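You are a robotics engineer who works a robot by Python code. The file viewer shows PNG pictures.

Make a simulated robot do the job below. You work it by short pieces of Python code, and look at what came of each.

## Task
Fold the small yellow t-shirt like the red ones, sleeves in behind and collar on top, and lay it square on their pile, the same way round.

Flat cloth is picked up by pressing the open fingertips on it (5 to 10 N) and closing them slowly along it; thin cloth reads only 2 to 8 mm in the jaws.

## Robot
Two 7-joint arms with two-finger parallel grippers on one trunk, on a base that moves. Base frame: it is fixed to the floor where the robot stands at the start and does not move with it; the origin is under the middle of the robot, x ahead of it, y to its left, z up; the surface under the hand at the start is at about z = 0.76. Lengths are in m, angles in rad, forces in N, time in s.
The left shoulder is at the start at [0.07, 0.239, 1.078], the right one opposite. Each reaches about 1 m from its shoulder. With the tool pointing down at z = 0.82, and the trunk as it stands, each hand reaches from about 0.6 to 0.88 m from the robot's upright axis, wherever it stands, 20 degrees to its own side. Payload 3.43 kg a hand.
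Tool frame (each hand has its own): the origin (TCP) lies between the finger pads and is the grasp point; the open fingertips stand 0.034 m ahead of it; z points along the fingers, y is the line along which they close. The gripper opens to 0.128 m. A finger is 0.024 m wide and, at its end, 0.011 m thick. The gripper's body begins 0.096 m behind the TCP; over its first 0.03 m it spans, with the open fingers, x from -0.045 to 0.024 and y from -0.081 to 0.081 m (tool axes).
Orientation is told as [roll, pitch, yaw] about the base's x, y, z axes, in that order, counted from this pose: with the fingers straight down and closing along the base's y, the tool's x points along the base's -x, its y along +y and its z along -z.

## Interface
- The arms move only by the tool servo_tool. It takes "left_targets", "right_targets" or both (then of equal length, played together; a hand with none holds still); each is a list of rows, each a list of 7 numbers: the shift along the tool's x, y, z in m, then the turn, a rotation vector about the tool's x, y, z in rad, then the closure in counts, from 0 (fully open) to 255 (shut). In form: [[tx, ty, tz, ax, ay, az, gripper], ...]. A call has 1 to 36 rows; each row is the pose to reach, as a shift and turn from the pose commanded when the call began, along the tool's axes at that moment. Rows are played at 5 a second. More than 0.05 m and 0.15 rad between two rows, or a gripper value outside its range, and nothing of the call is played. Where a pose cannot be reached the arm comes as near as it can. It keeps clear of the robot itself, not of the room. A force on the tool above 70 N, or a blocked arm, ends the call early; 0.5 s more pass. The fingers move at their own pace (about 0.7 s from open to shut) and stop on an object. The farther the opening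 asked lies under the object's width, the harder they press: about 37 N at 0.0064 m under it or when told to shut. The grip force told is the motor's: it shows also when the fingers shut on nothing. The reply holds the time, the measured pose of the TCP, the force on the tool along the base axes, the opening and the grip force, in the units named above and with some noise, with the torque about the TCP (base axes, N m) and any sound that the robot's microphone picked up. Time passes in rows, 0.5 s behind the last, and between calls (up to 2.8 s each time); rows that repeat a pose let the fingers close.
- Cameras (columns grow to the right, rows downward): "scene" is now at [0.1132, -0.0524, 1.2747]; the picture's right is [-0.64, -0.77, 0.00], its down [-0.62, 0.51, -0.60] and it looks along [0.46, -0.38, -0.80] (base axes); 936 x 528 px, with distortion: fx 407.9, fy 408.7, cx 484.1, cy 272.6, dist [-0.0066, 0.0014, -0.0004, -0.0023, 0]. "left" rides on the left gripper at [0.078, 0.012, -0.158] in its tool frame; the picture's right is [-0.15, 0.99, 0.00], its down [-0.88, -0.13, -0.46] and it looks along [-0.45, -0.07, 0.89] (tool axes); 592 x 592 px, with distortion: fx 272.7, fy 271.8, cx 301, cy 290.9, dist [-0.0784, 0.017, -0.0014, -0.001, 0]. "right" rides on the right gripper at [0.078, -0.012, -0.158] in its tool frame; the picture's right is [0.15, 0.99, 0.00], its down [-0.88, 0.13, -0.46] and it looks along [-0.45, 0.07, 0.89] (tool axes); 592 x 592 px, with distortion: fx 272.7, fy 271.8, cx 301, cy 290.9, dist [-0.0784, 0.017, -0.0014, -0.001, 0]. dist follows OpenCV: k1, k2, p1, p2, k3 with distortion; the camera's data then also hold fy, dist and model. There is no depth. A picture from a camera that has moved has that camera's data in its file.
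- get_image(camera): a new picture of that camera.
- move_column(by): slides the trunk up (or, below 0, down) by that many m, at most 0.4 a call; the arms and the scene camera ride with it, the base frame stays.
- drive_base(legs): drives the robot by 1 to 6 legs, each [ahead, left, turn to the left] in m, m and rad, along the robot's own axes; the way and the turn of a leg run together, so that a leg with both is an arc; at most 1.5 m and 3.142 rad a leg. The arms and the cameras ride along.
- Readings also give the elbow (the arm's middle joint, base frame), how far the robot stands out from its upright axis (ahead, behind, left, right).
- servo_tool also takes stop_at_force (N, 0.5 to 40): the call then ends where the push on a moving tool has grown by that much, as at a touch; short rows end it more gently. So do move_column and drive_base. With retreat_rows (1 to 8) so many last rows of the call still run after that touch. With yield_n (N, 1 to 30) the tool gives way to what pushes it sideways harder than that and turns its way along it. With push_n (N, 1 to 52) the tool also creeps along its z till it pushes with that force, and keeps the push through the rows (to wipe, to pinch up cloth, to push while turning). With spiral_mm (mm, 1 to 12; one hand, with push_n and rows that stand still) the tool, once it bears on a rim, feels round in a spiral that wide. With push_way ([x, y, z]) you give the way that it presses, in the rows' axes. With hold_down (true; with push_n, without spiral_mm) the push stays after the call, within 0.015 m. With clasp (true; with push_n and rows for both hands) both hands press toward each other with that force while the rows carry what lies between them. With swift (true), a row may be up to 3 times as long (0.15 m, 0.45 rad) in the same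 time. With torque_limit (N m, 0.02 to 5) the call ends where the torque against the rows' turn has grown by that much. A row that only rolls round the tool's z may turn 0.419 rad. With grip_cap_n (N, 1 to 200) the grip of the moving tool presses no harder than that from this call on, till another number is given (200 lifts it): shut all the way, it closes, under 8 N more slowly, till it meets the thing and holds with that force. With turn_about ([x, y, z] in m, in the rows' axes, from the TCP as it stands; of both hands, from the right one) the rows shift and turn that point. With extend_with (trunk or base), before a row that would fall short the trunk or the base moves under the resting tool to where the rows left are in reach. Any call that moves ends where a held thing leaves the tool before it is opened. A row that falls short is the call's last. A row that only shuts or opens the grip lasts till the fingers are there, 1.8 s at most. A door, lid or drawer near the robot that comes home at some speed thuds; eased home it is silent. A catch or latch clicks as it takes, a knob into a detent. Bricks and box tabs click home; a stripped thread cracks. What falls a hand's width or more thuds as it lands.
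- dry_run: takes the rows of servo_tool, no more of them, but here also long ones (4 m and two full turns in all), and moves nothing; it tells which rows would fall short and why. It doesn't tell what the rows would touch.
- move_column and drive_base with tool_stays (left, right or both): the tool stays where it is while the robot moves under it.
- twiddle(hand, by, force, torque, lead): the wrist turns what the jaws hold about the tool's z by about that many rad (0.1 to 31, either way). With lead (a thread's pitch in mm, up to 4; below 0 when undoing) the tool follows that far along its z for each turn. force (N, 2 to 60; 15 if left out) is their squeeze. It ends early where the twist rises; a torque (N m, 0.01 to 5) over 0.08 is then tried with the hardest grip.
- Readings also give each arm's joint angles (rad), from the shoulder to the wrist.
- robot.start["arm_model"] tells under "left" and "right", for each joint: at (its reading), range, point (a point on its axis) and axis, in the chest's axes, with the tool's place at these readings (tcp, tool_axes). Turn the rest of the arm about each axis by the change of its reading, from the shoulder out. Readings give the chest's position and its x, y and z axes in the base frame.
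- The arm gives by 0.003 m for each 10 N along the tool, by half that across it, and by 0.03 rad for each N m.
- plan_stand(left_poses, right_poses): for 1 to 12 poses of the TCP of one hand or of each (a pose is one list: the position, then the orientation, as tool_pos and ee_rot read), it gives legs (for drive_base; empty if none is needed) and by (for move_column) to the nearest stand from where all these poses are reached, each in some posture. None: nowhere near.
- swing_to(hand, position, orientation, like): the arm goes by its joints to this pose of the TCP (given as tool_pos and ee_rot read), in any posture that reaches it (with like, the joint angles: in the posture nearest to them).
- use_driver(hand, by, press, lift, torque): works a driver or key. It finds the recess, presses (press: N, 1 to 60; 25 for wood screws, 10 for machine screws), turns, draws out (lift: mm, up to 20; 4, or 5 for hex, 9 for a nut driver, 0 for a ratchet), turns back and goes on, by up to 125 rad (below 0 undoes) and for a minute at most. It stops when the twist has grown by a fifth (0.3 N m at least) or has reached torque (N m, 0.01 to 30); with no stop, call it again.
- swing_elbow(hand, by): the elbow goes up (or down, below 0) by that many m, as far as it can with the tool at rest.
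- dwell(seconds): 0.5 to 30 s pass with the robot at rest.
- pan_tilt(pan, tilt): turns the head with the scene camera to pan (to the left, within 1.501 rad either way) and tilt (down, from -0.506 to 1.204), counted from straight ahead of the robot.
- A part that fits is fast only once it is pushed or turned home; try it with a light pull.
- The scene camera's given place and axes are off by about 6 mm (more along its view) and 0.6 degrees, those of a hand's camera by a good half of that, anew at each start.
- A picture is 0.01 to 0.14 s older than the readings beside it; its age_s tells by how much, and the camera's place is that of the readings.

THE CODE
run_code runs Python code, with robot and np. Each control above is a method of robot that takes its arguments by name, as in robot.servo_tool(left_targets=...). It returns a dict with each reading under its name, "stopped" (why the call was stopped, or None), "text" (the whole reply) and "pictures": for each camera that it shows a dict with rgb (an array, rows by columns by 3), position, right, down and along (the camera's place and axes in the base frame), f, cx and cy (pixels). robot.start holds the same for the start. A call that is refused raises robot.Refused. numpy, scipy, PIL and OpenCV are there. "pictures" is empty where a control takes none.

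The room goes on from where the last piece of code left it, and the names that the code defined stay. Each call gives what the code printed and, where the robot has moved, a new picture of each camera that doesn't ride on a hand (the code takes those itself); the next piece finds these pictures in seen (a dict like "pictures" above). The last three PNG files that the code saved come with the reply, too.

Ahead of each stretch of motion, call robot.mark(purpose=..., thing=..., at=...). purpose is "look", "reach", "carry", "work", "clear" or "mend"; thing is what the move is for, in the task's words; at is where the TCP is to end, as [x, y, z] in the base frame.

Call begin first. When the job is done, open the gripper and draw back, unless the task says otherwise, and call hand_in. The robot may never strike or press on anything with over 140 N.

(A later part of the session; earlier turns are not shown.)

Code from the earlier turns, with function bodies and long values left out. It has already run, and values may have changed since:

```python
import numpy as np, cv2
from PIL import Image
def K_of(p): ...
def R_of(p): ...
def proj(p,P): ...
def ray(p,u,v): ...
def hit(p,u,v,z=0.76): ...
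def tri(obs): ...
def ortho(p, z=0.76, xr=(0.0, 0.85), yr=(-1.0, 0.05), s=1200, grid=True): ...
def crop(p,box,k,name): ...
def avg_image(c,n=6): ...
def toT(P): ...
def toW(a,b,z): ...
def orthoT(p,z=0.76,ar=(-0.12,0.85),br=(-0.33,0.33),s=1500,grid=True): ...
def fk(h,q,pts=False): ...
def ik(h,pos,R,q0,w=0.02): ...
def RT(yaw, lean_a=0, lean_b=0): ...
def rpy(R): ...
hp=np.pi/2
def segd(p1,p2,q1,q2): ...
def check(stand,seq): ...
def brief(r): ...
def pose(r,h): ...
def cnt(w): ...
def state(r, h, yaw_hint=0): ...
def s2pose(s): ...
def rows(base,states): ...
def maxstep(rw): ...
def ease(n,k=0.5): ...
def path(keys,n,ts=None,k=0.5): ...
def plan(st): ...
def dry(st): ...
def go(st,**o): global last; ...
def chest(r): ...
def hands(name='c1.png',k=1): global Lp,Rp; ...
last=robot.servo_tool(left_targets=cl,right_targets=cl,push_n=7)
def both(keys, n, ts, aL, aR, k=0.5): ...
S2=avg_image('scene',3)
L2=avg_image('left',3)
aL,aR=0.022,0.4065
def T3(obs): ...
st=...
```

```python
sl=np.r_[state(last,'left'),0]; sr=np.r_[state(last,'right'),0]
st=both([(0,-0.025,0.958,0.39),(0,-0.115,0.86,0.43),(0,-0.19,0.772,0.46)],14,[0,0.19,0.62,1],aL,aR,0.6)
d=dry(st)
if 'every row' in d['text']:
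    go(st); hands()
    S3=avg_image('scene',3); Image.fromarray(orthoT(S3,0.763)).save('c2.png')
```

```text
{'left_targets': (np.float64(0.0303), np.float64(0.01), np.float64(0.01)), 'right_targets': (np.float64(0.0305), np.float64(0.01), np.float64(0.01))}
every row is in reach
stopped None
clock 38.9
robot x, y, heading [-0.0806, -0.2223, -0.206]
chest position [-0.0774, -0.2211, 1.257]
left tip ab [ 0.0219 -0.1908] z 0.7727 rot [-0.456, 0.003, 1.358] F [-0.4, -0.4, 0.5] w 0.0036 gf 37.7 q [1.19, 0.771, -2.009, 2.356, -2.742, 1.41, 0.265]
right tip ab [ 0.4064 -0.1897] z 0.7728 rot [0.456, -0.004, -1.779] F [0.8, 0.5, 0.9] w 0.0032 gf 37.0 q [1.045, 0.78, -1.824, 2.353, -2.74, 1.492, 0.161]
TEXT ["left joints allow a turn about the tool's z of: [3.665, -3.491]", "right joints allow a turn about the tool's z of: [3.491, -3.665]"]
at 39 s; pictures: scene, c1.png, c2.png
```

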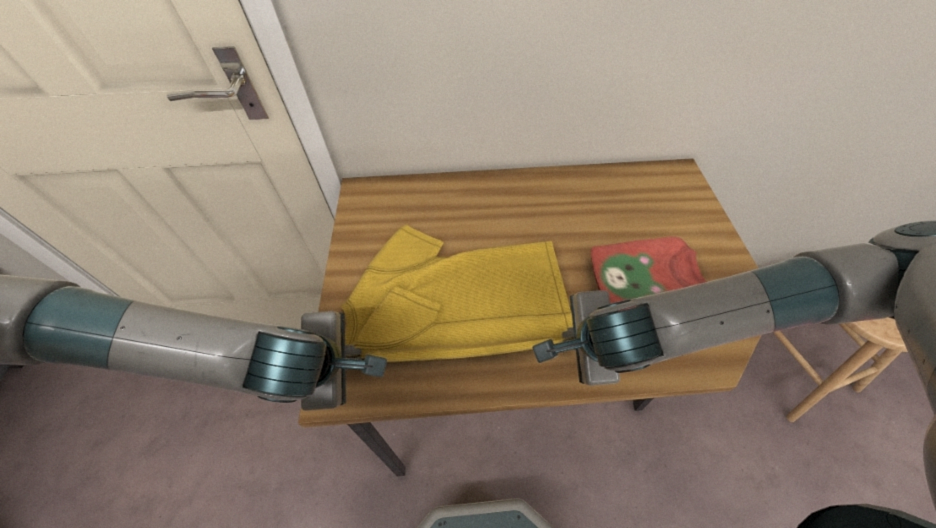

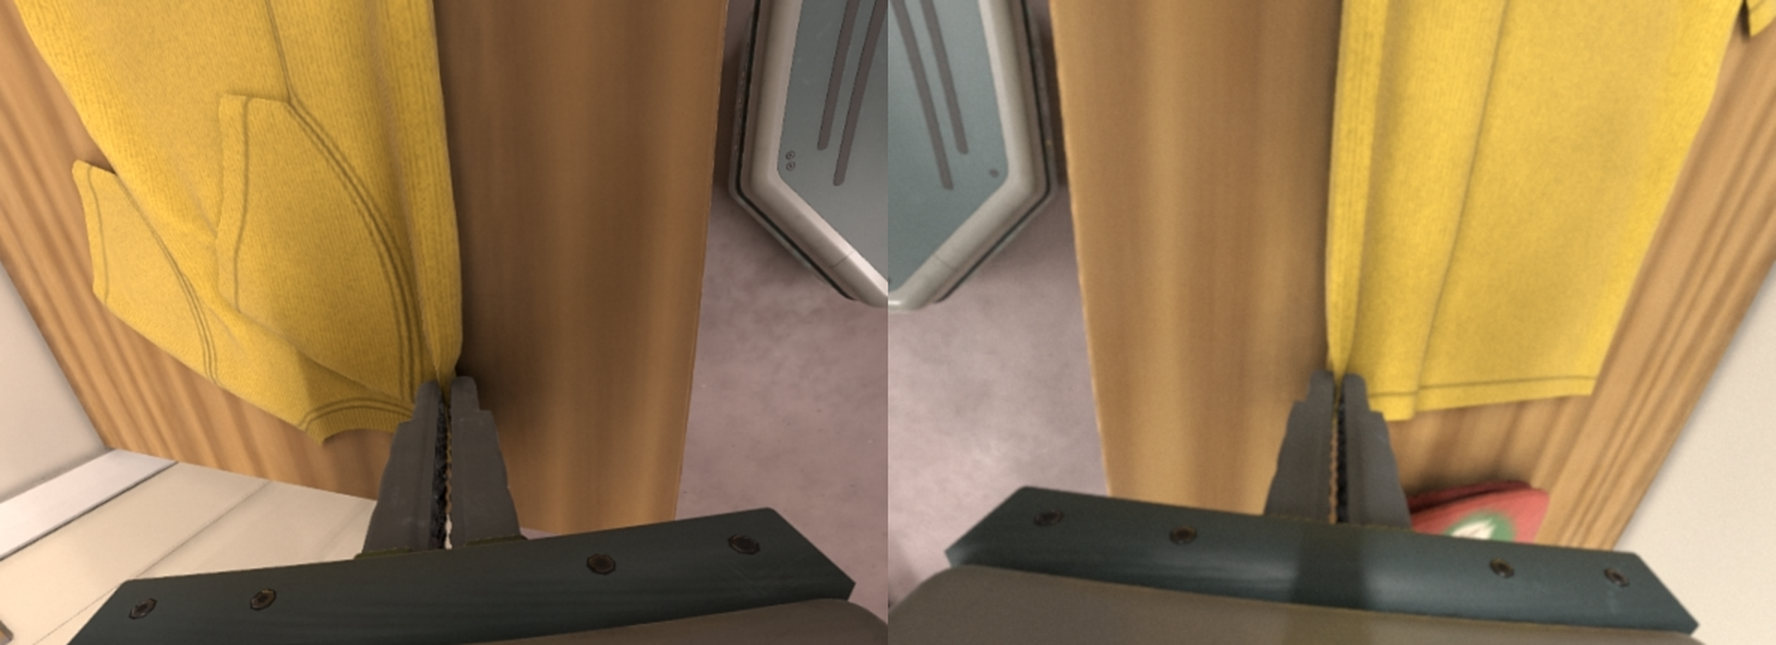

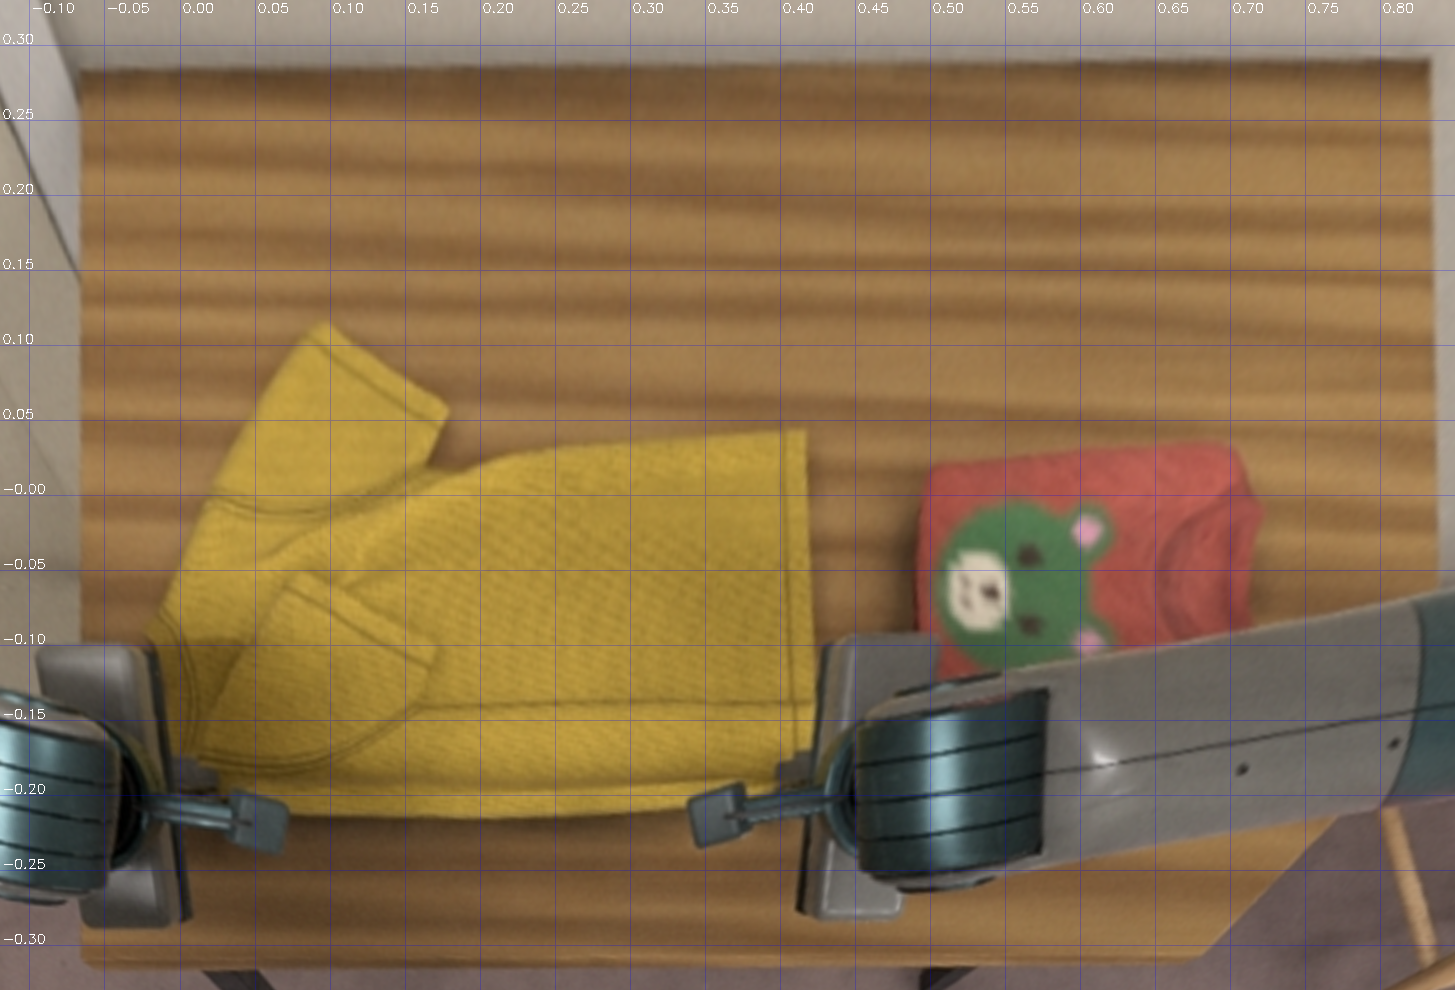

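```python
L3=avg_image('left',4); R3=avg_image('right',4)
crop(L3,(0,0,340,320),4,'c1.png'); crop(S3,(330,210,590,380),6,'c2.png')
Image.fromarray(np.hstack([orthoT(L3,0.765,(-0.08,0.27),(-0.25,0.15),2200),orthoT(R3,0.765,(0.12,0.47),(-0.25,0.15),2200)])).save('c3.png')
```

```text
at 39 s; pictures: c1.png, c2.png, c3.png
```

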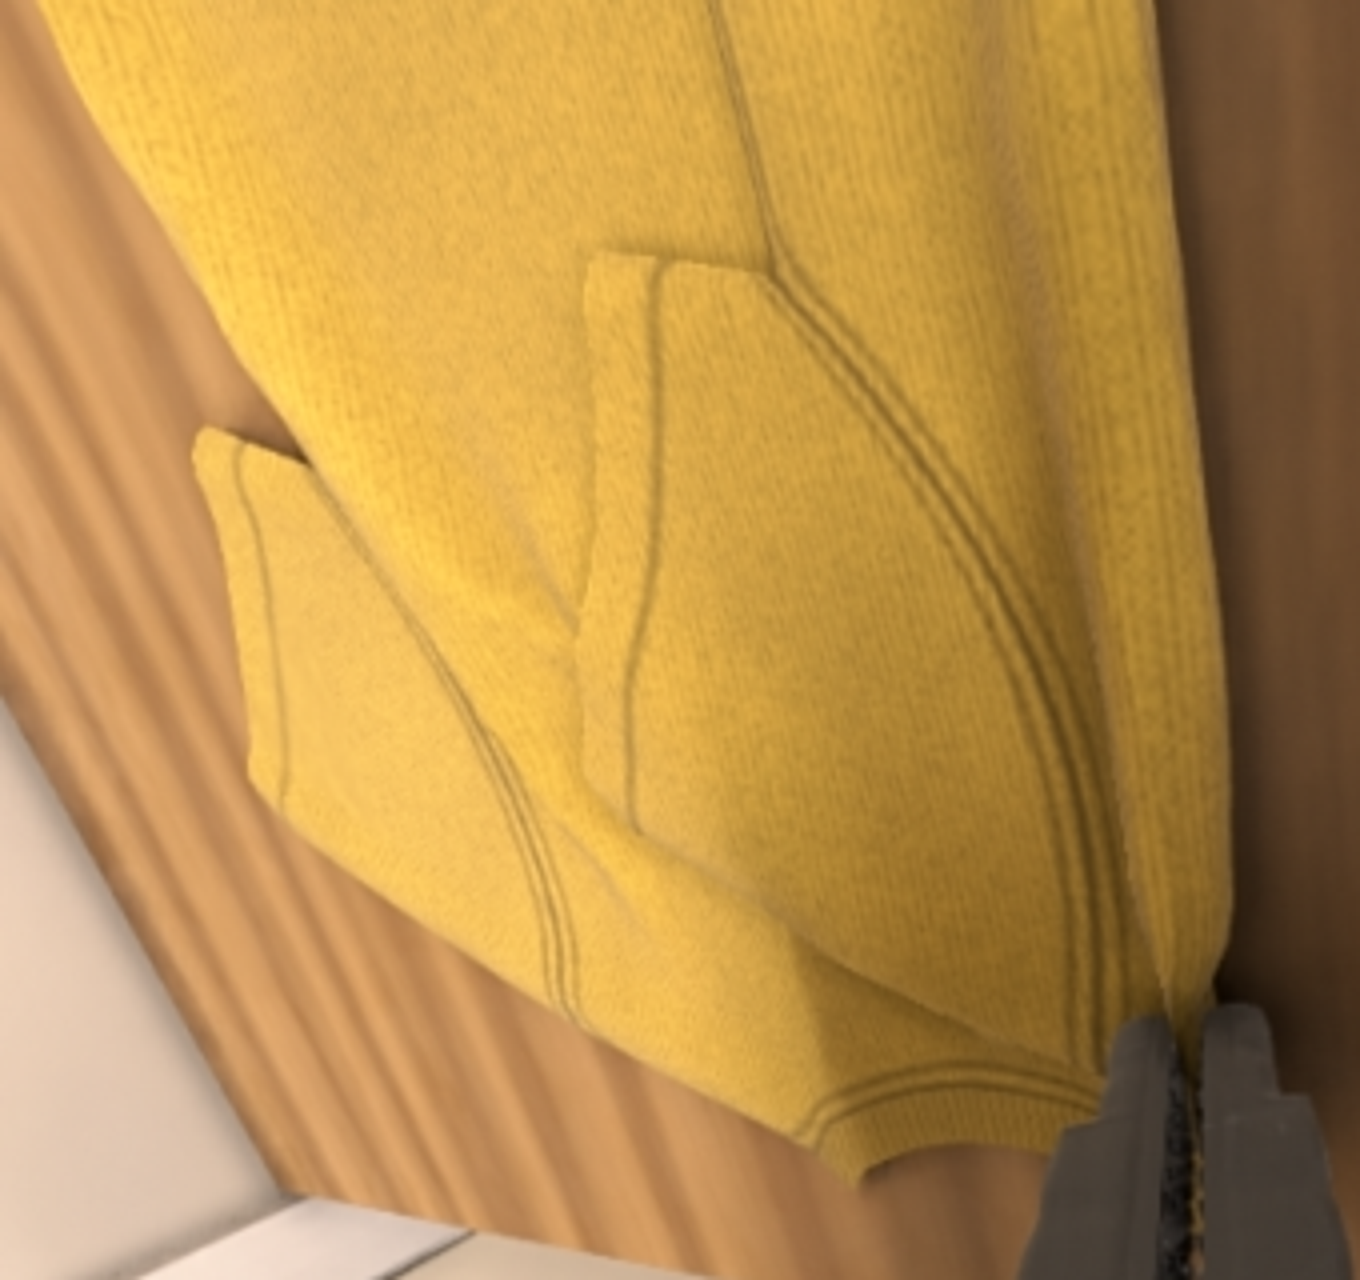

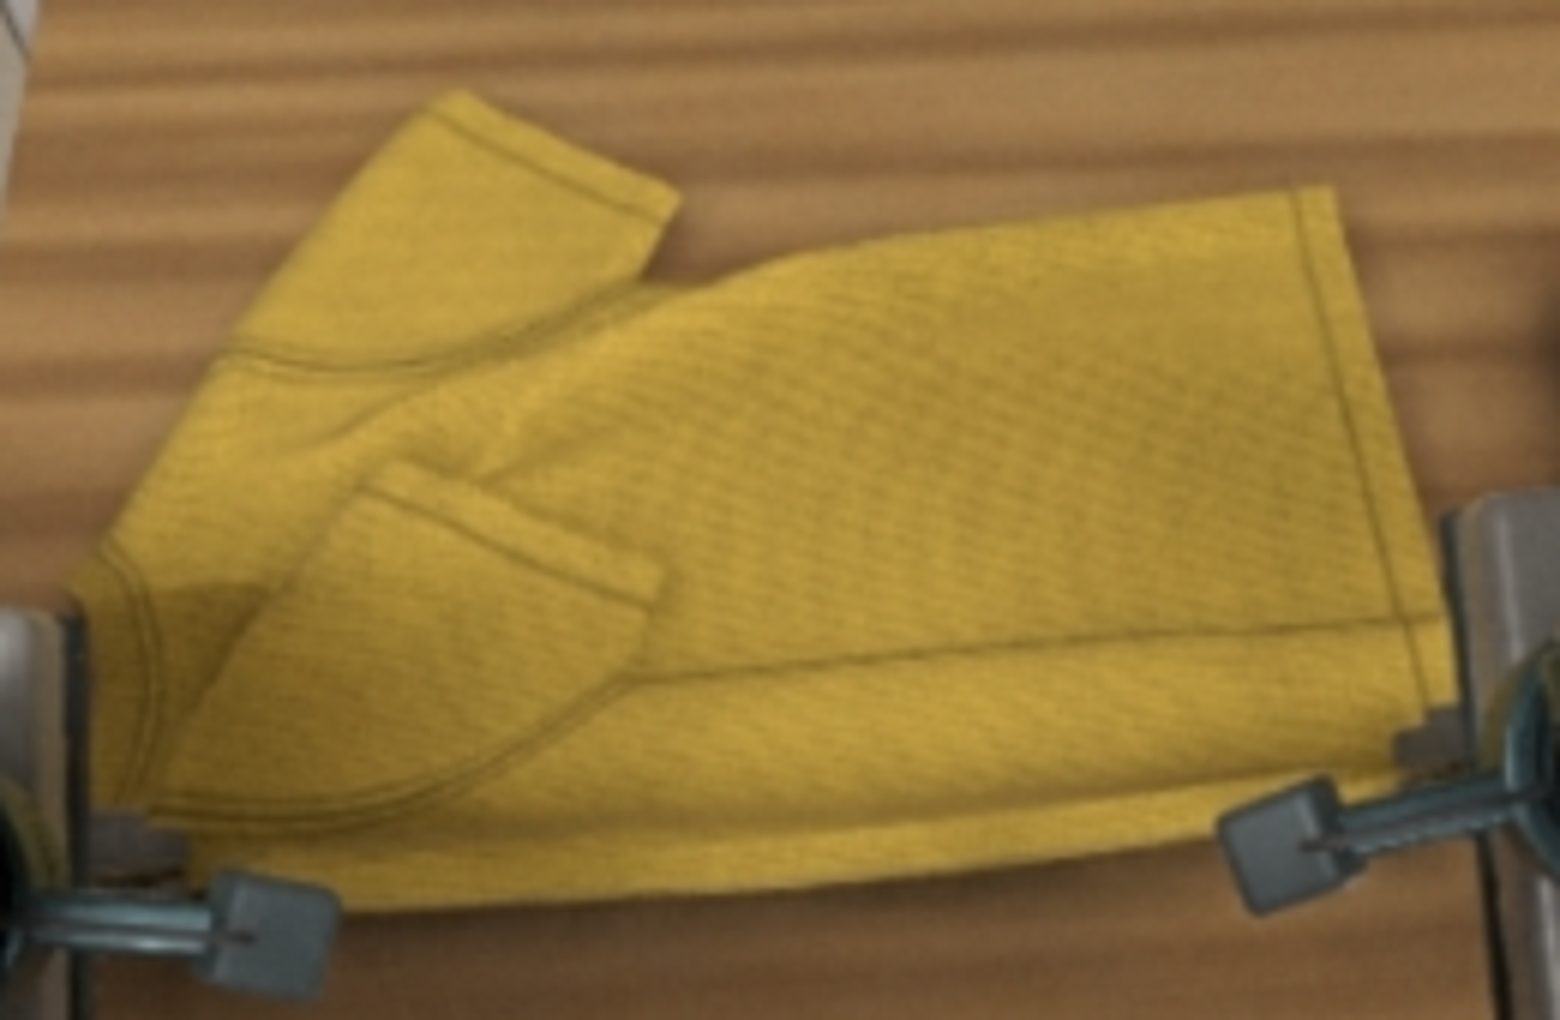

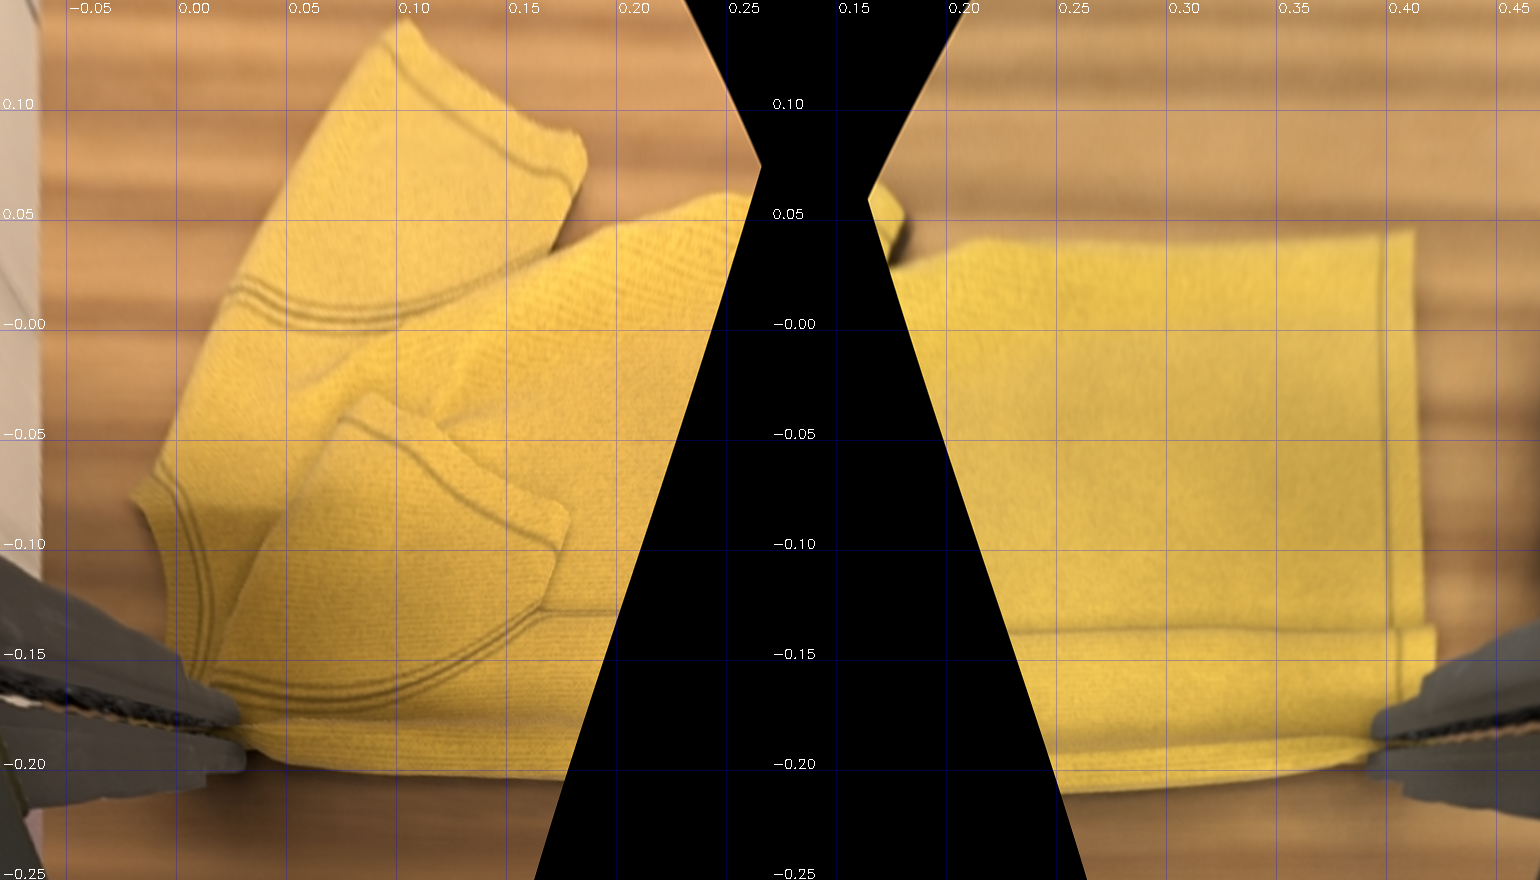

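```python
sl=np.r_[state(last,'left'),0.003]; sr=np.r_[state(last,'right'),0.003]
W2=0.034
def rel(a,yaw): return [[a,-0.191,0.775,yaw,0,0.455,0.018],[a,-0.194,0.781,yaw,0,0.45,0.03],[a,-0.199,0.795,yaw,0,0.43,W2]]
rl,rr=rel(aL,hp),rel(aR,-hp)
gl=[0.122,0.055,0.845,0.98,0,0,W2]; gr=[0.398,0.012,0.845,-hp,0,0,W2]
st={'left':np.vstack([rl,path([rl[-1],[aL,-0.2,0.825,hp,0,0.39,W2],[0.06,-0.09,0.87,1.3,0,0.2,W2],gl],13,[0,0.17,0.55,1],0.5)]),
    'right':np.vstack([rr,path([rr[-1],[aR,-0.2,0.825,-hp,0,0.39,W2],[0.403,-0.11,0.865,-hp,0,0.2,W2],gr],13,[0,0.17,0.55,1],0.5)])}
d=dry(st)
if 'every row' in d['text']:
    robot.mark(purpose='reach',thing='yellow t-shirt, second sleeve and hem corner',at=s2pose(gl)[0].tolist())
    go(st)
    L4=avg_image('left',3); R4=avg_image('right',3); S4=avg_image('scene',3)
    Image.fromarray(np.hstack([L4['rgb'][:430],R4['rgb'][:430]])).resize((1776,645),Image.LANCZOS).save('c1.png')
    Image.fromarray(orthoT(S4,0.763,(-0.1,0.55),(-0.3,0.2),2200)).save('c2.png')
    Image.fromarray(np.hstack([orthoT(L4,0.765,(-0.03,0.32),(-0.25,0.15),2200),orthoT(R4,0.765,(0.12,0.47),(-0.25,0.15),2200)])).save('c3.png')
```

```text
{'left_targets': (np.float64(0.0422), np.float64(0.106), np.float64(0.106)), 'right_targets': (np.float64(0.0335), np.float64(0.055), np.float64(0.055))}
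every row is in reach
stopped None
clock 43.1
robot x, y, heading [-0.0806, -0.2223, -0.206]
chest position [-0.0753, -0.2222, 1.2534]
left tip ab [0.1221 0.055 ] z 0.8452 rot [0.004, -0.005, 0.77] F [-0.1, 0.5, -0.1] w 0.0336 gf 0.0 q [1.494, 0.305, -1.826, 1.25, -1.56, 1.286, -1.213]
right tip ab [0.399  0.0113] z 0.8451 rot [0.003, 0.007, -1.778] F [0.1, 0.2, -0.1] w 0.0342 gf 0.0 q [1.365, 0.56, -1.606, 1.52, -1.742, 1.408, -0.595]
TEXT ["left joints allow a turn about the tool's z of: [1.745, -4.189]", "right joints allow a turn about the tool's z of: [3.665, -2.269]"]
at 43 s; pictures: scene, c1.png, c2.png, c3.png
```

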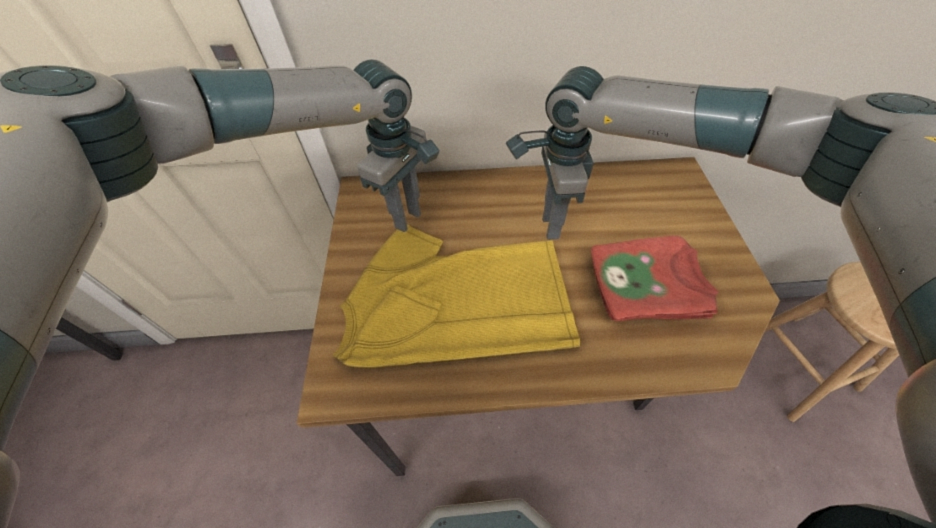

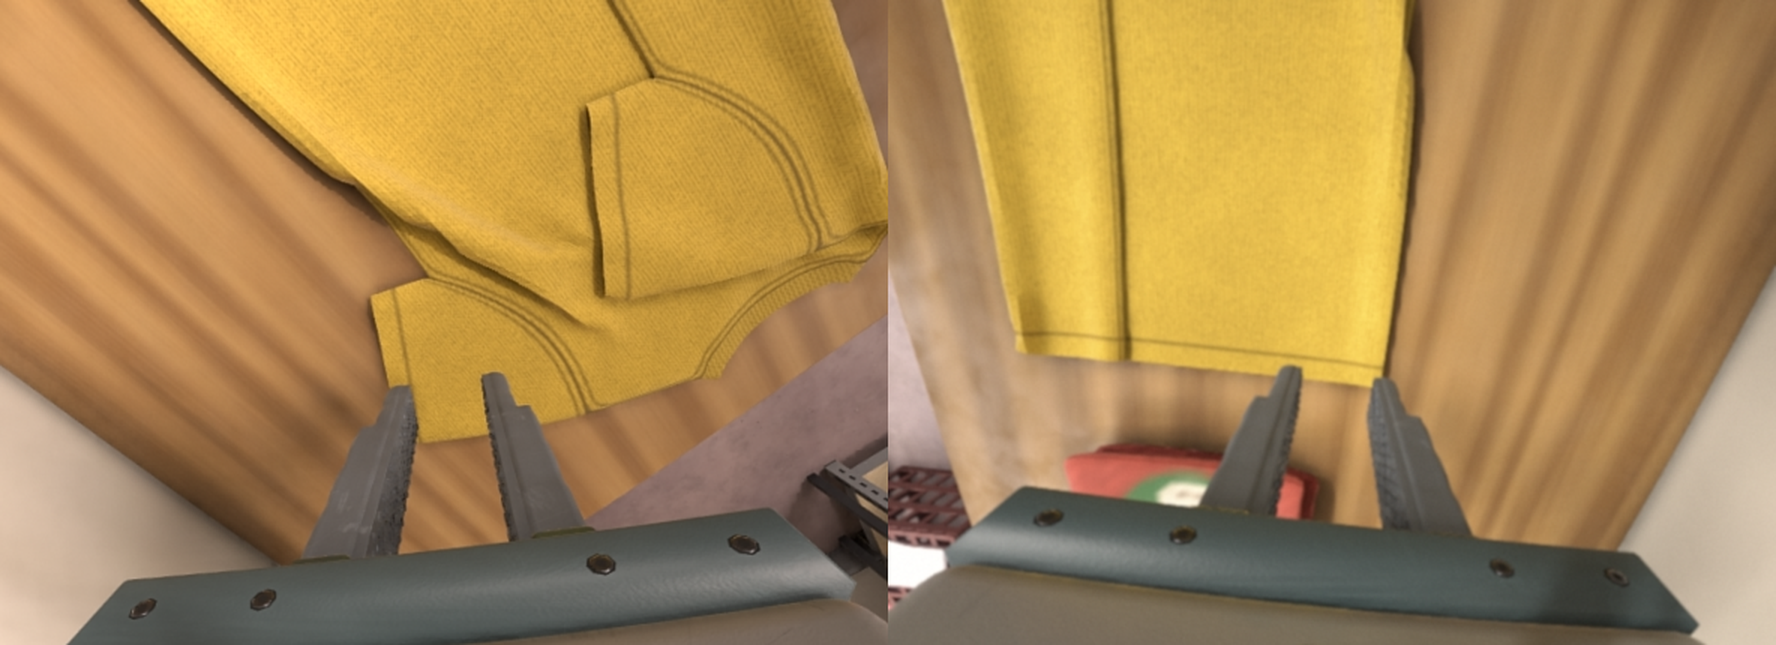

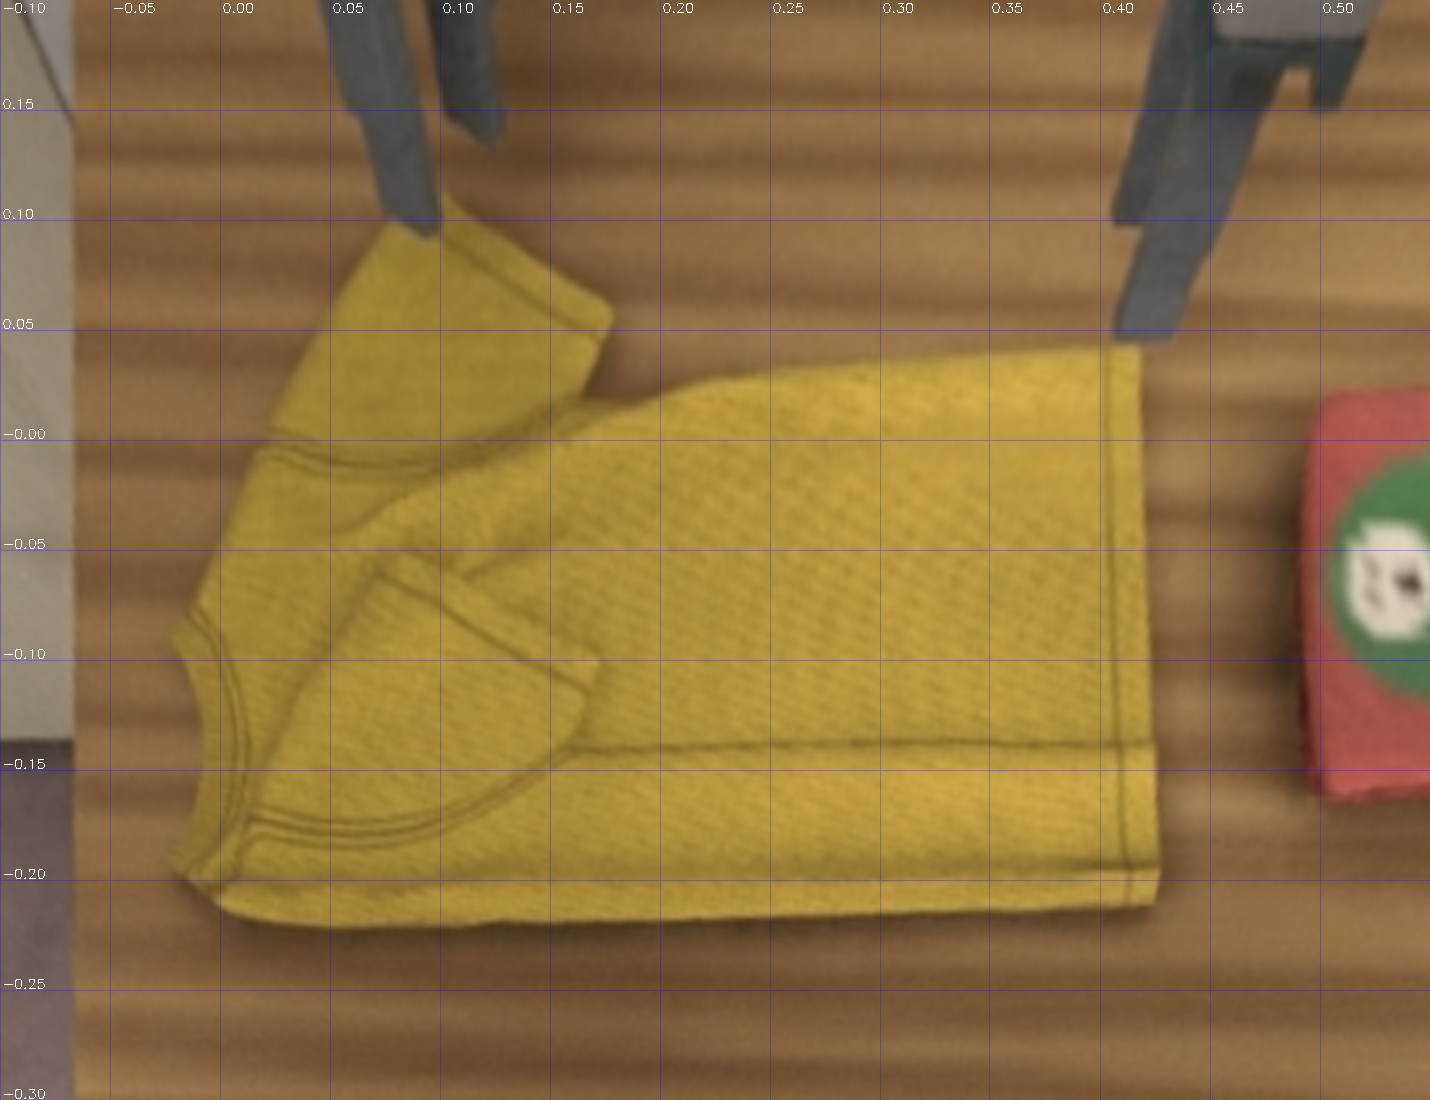

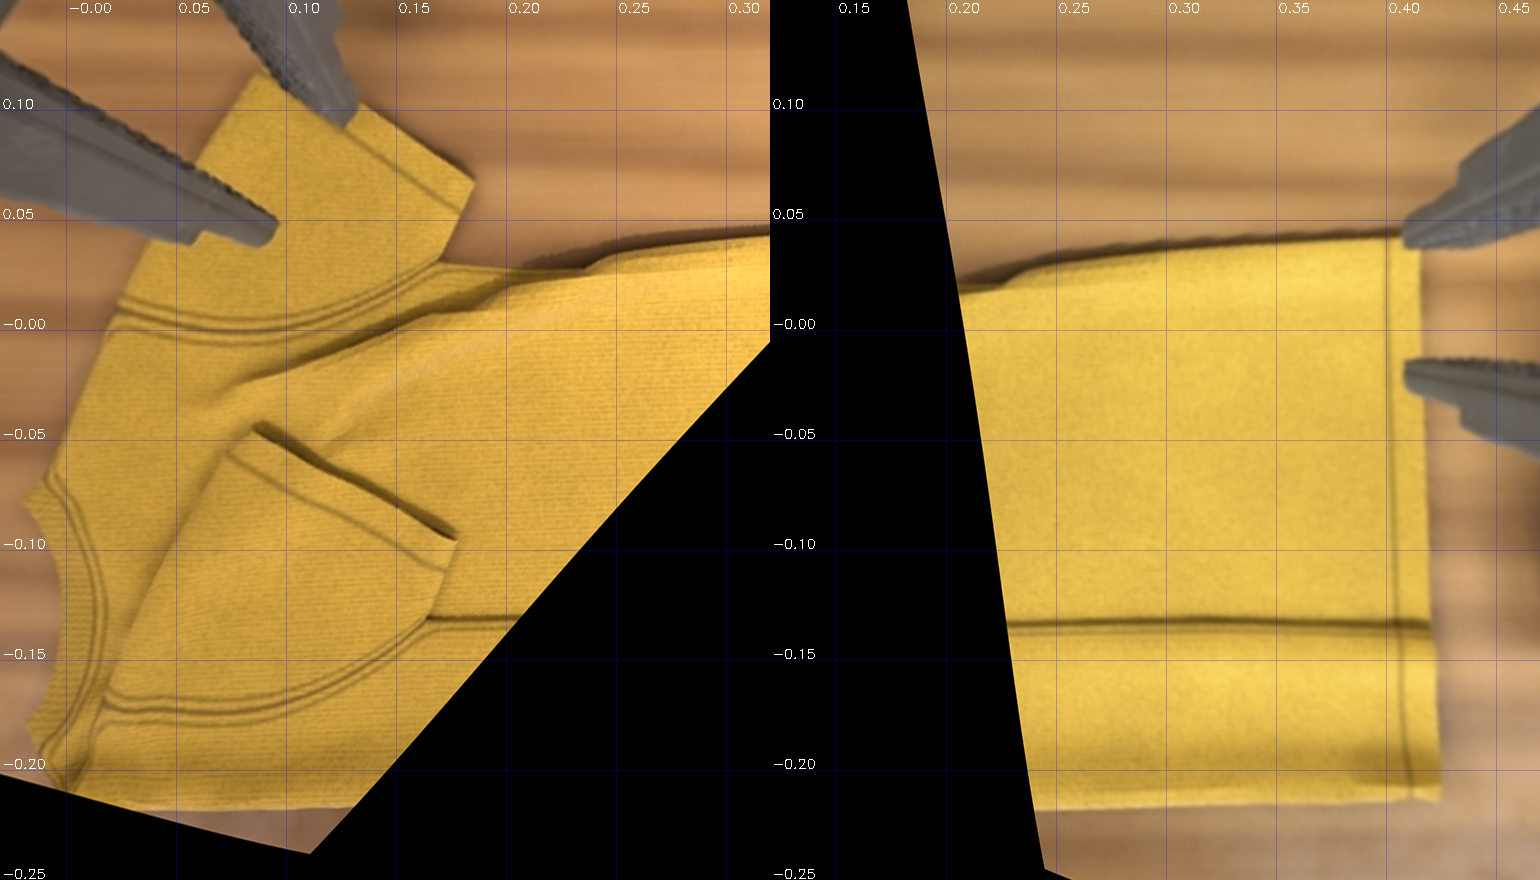

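```python
def overlay(p,r,hs,box,k):
    im=np.array(Image.fromarray(p['rgb']).crop(box).resize(((box[2]-box[0])*k,(box[3]-box[1])*k),Image.BICUBIC))
    for h in hs:
        P,R=pose(r,h); w=r[h+'_grip_width']/2
        for sg in (-1,1):
            c=np.array([[x,sg*y,0.034] for x,y in ((-.012,w),(.012,w),(.012,w+.011),(-.012,w+.011))])
            uv=(proj(p,P+c@R.T)+0.5-np.array(box[:2]))*k
            cv2.polylines(im,[uv.round().astype(np.int32)],True,(255,0,0),1)
    return im
a=overlay(L4,last,['left'],(230,220,380,320),5); b=overlay(R4,last,['right'],(230,220,380,320),5)
c=overlay(S4,last,['left'],(370,185,445,245),10); d_=overlay(S4,last,['right'],(520,195,595,255),10)
Image.fromarray(np.vstack([np.hstack([a,b]),np.hstack([c,d_])])).save('c1.png')
crop(S4,(325,215,595,385),6,'c2.png'); crop(R4,(20,60,260,260),5,'c3.png')
```

```text
at 43 s; pictures: c1.png, c2.png, c3.png
```

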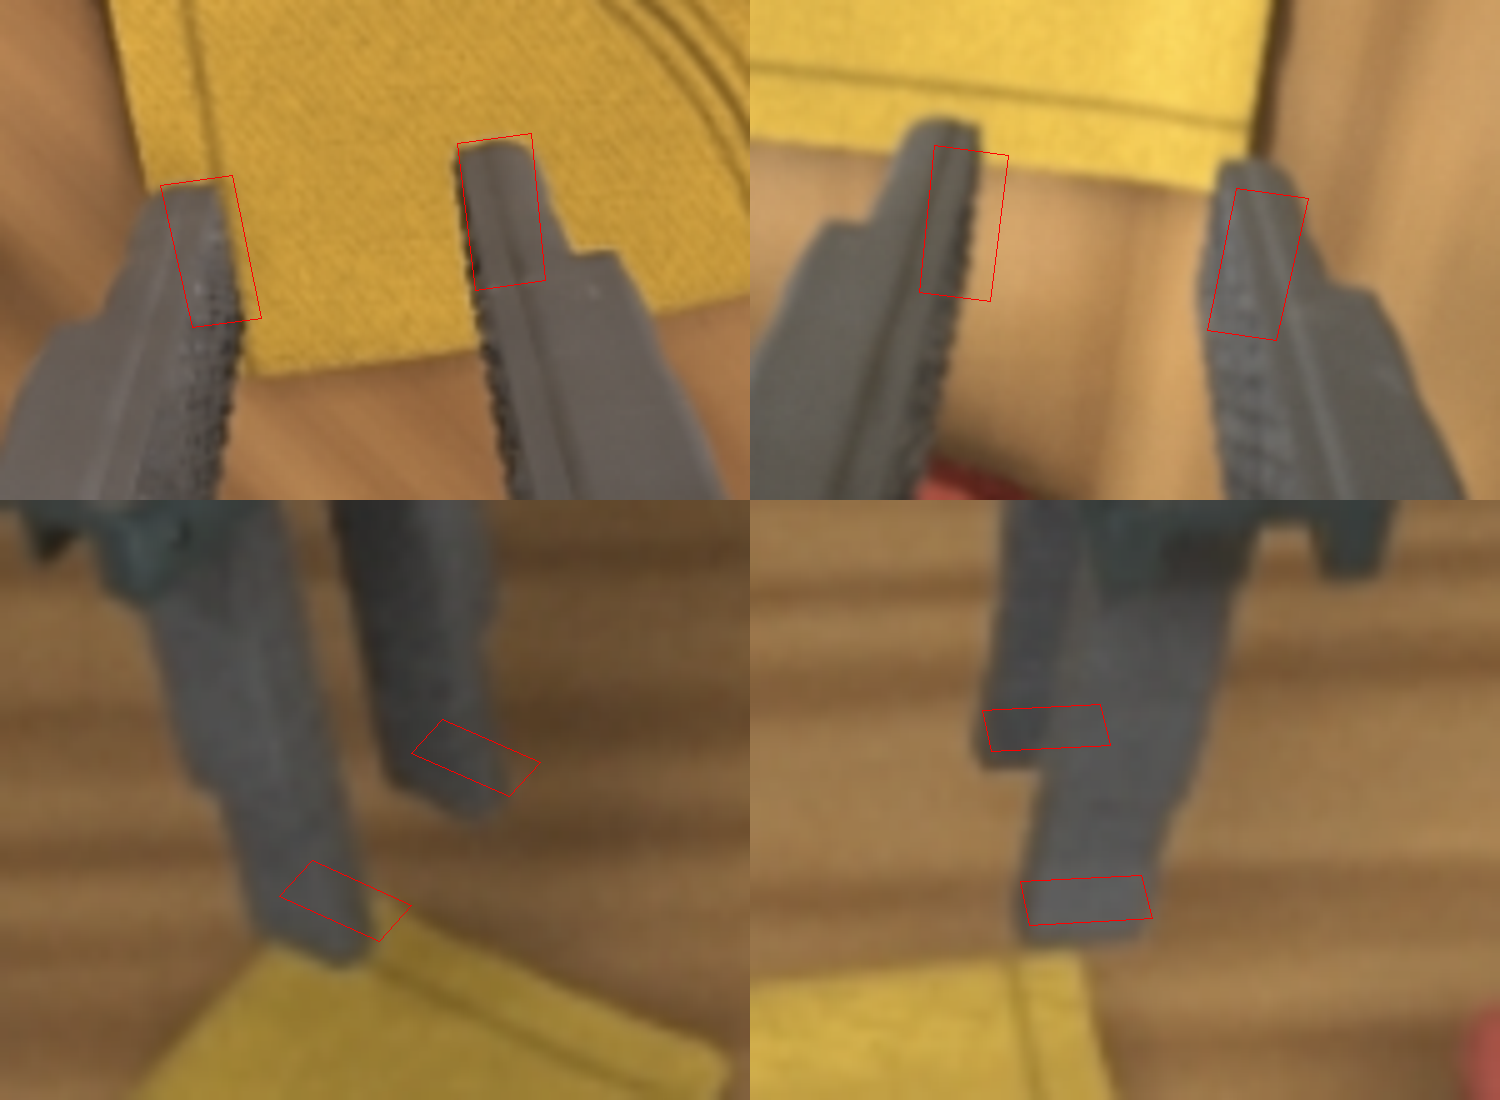

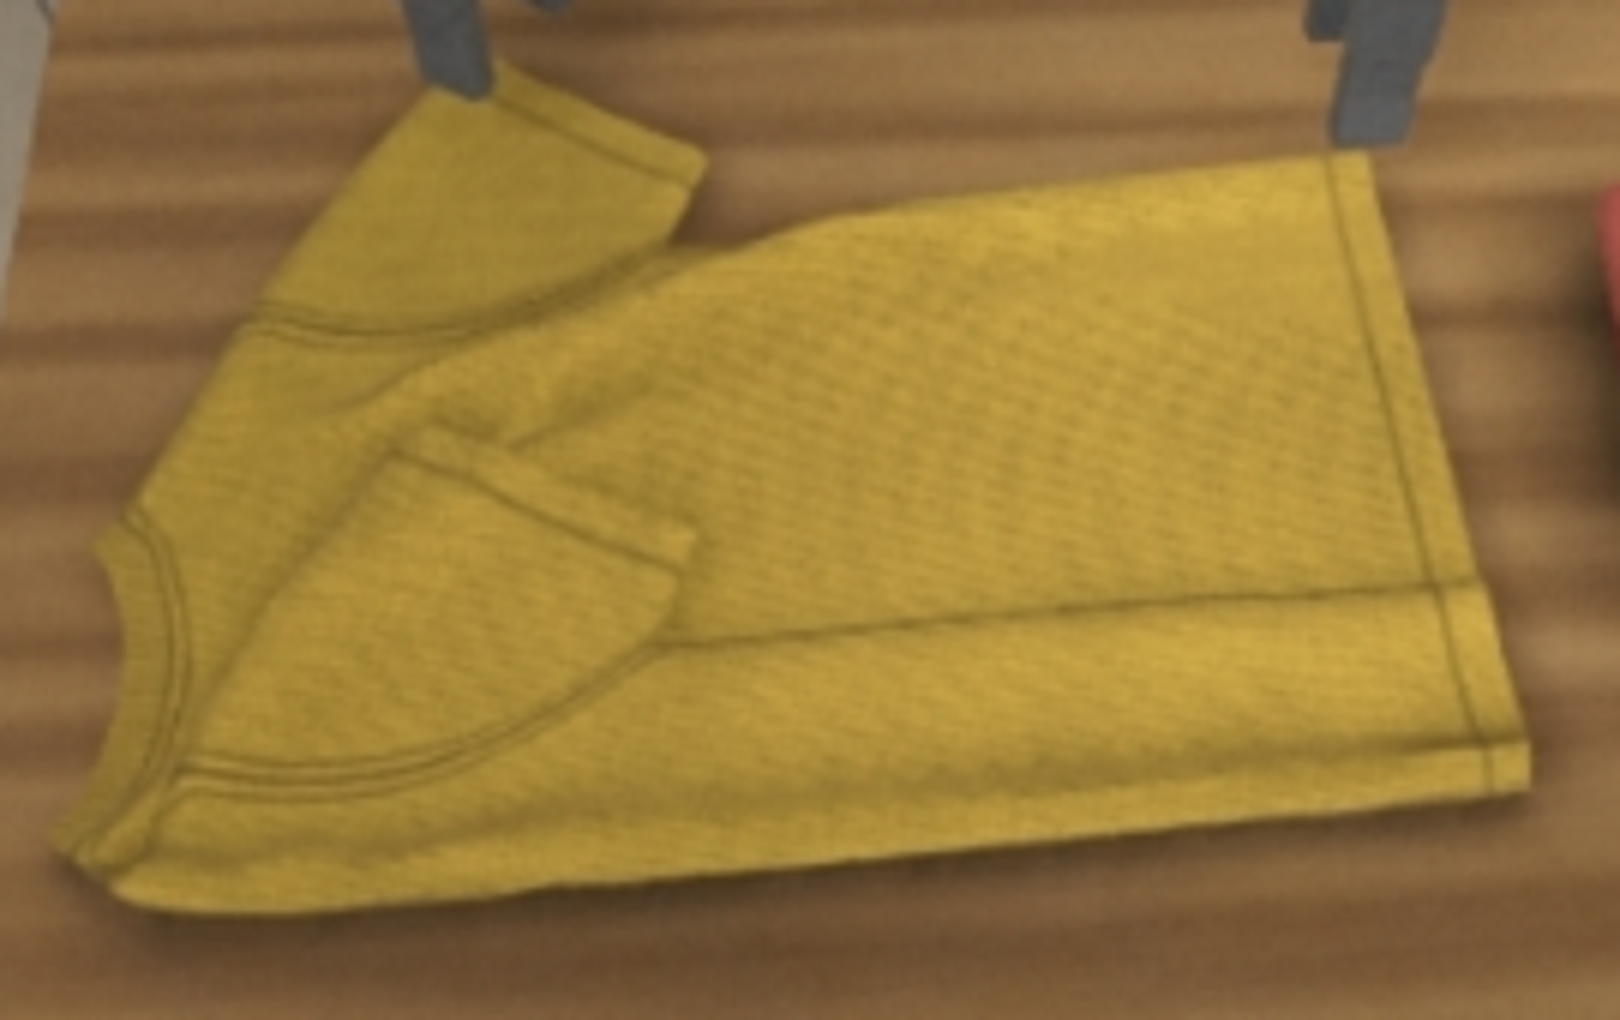

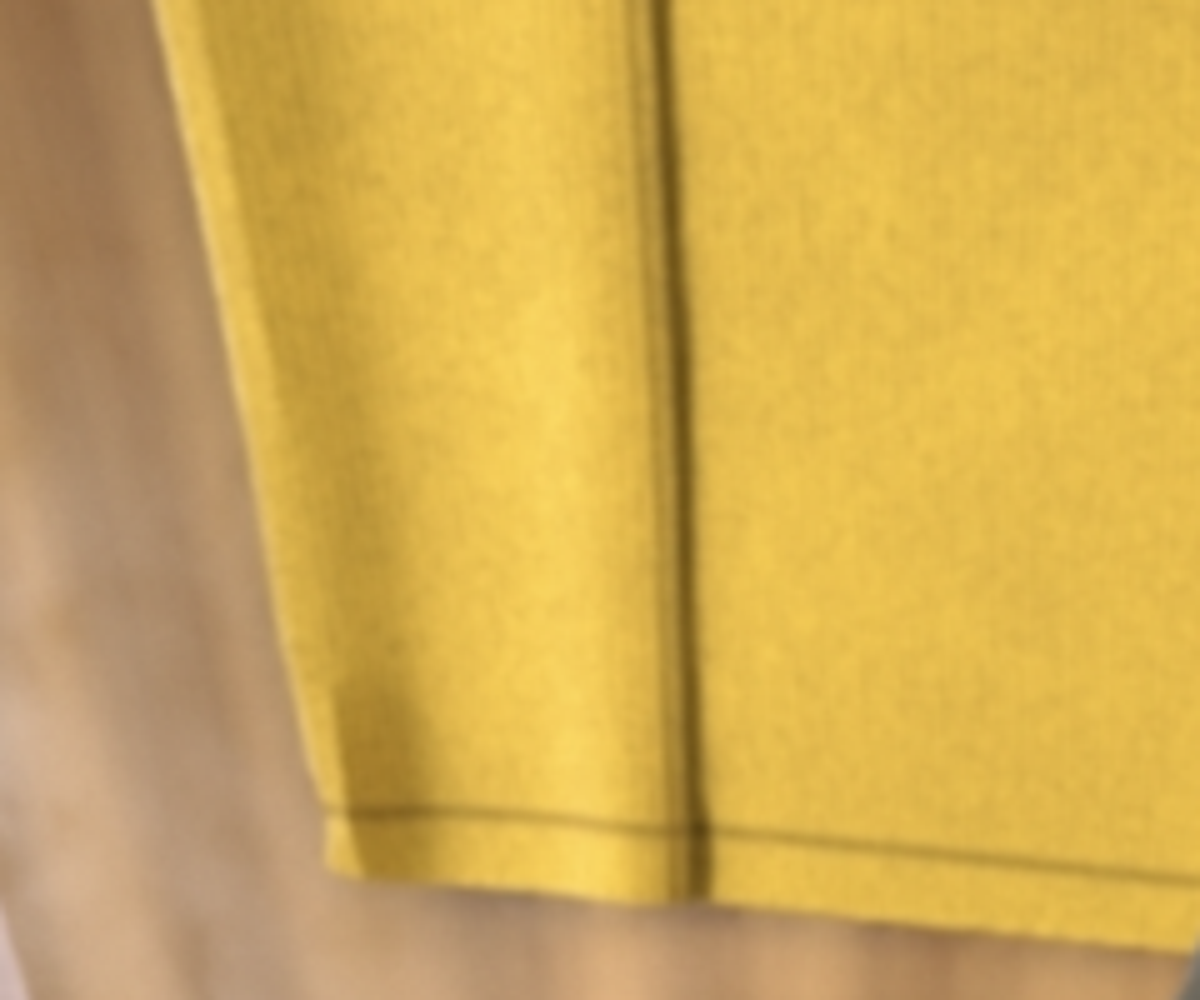

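```python
CAL={'left':(-2,1.3),'right':(-4.5,-5.8),'scene':(-1.7,2.6)}
def img(c,n=3):
    p=avg_image(c,n); p['cx']+=CAL[c][0]; p['cy']+=CAL[c][1]; return p
def look(ar=(-0.1,0.55),br=(-0.3,0.2),z=0.764,s=2200):
    global Lp,Rp,Sp
    Lp,Rp,Sp=img('left'),img('right'),img('scene')
    Image.fromarray(np.hstack([Lp['rgb'][:430],Rp['rgb'][:430]])).resize((1776,645),Image.LANCZOS).save('c1.png')
    Image.fromarray(orthoT(Sp,z,ar,br,s)).save('c2.png')
Lp,Rp=img('left',1),img('right',1)
print('cuff corner',toT(hit(Lp,372/1.5,297/1.5,0.766)),'tip',toT(hit(Lp,423/1.5,443/1.5,0.766)),'hem corner',toT(hit(Rp,(1386-888)/1.5,385/1.5,0.764)))
W2=0.031
sl=np.r_[state(last,'left'),0.034]; sr=np.r_[state(last,'right'),0.034]
gl=[0.126,0.076,0.773,0.98,0,0,W2]; gr=[0.404,0.022,0.773,-hp,0,0,W2]
ml=list(gl); ml[2]=0.795; ml[1]-=0.001; mr=list(gr); mr[2]=0.795; mr[1]-=0.001
robot.mark(purpose='reach',thing='yellow t-shirt, second sleeve and hem corner',at=toW(0.126,0.076,0.796).tolist())
go({'left':path([sl,ml,gl],6,[0,0.7,1]),'right':path([sr,mr,gr],6,[0,0.7,1])})
hold=[[0,0,0,0,0,0,cnt(W2)]]*7
last=robot.servo_tool(left_targets=hold,right_targets=hold,push_n=7); brief(last)
hands()
```

```text
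cuff corner [0.18397504 0.06403013] tip [0.0855471  0.11346461] hem corner [0.41867277 0.05278021]
stopped None
clock 44.8
robot x, y, heading [-0.0806, -0.2223, -0.206]
chest position [-0.0752, -0.2222, 1.2534]
left tip ab [0.125  0.0772] z 0.7725 rot [-0.005, -0.002, 0.77] F [0.1, 0.1, -0.2] w 0.0308 gf 0.0 q [1.379, 0.227, -1.833, 1.033, -1.587, 1.204, -1.33]
right tip ab [0.4045 0.0224] z 0.7733 rot [0.002, 0.0, -1.777] F [-0.2, 0.5, 0.6] w 0.0312 gf 0.1 q [1.272, 0.515, -1.634, 1.382, -1.799, 1.318, -0.665]
TEXT ["left joints allow a turn about the tool's z of: [1.571, -4.363]", "right joints allow a turn about the tool's z of: [4.189, -2.269]"]
stopped None
clock 46.4
robot x, y, heading [-0.0806, -0.2223, -0.206]
chest position [-0.0774, -0.2216, 1.2537]
left tip ab [0.1254 0.0773] z 0.7627 rot [-0.009, -0.004, 0.77] F [0.9, 1.4, 8.0] w 0.0308 gf 0.1 q [1.361, 0.215, -1.834, 1.005, -1.593, 1.192, -1.342]
right tip ab [0.4046 0.0226] z 0.7623 rot [0.002, -0.002, -1.779] F [-0.7, -0.8, 9.8] w 0.0312 gf 0.1 q [1.257, 0.503, -1.635, 1.354, -1.806, 1.302, -0.677]
TEXT ["left joints allow a turn about the tool's z of: [1.571, -4.363]", "right joints allow a turn about the tool's z of: [3.84, -2.269]"]
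at 46 s; pictures: scene, c1.png
```

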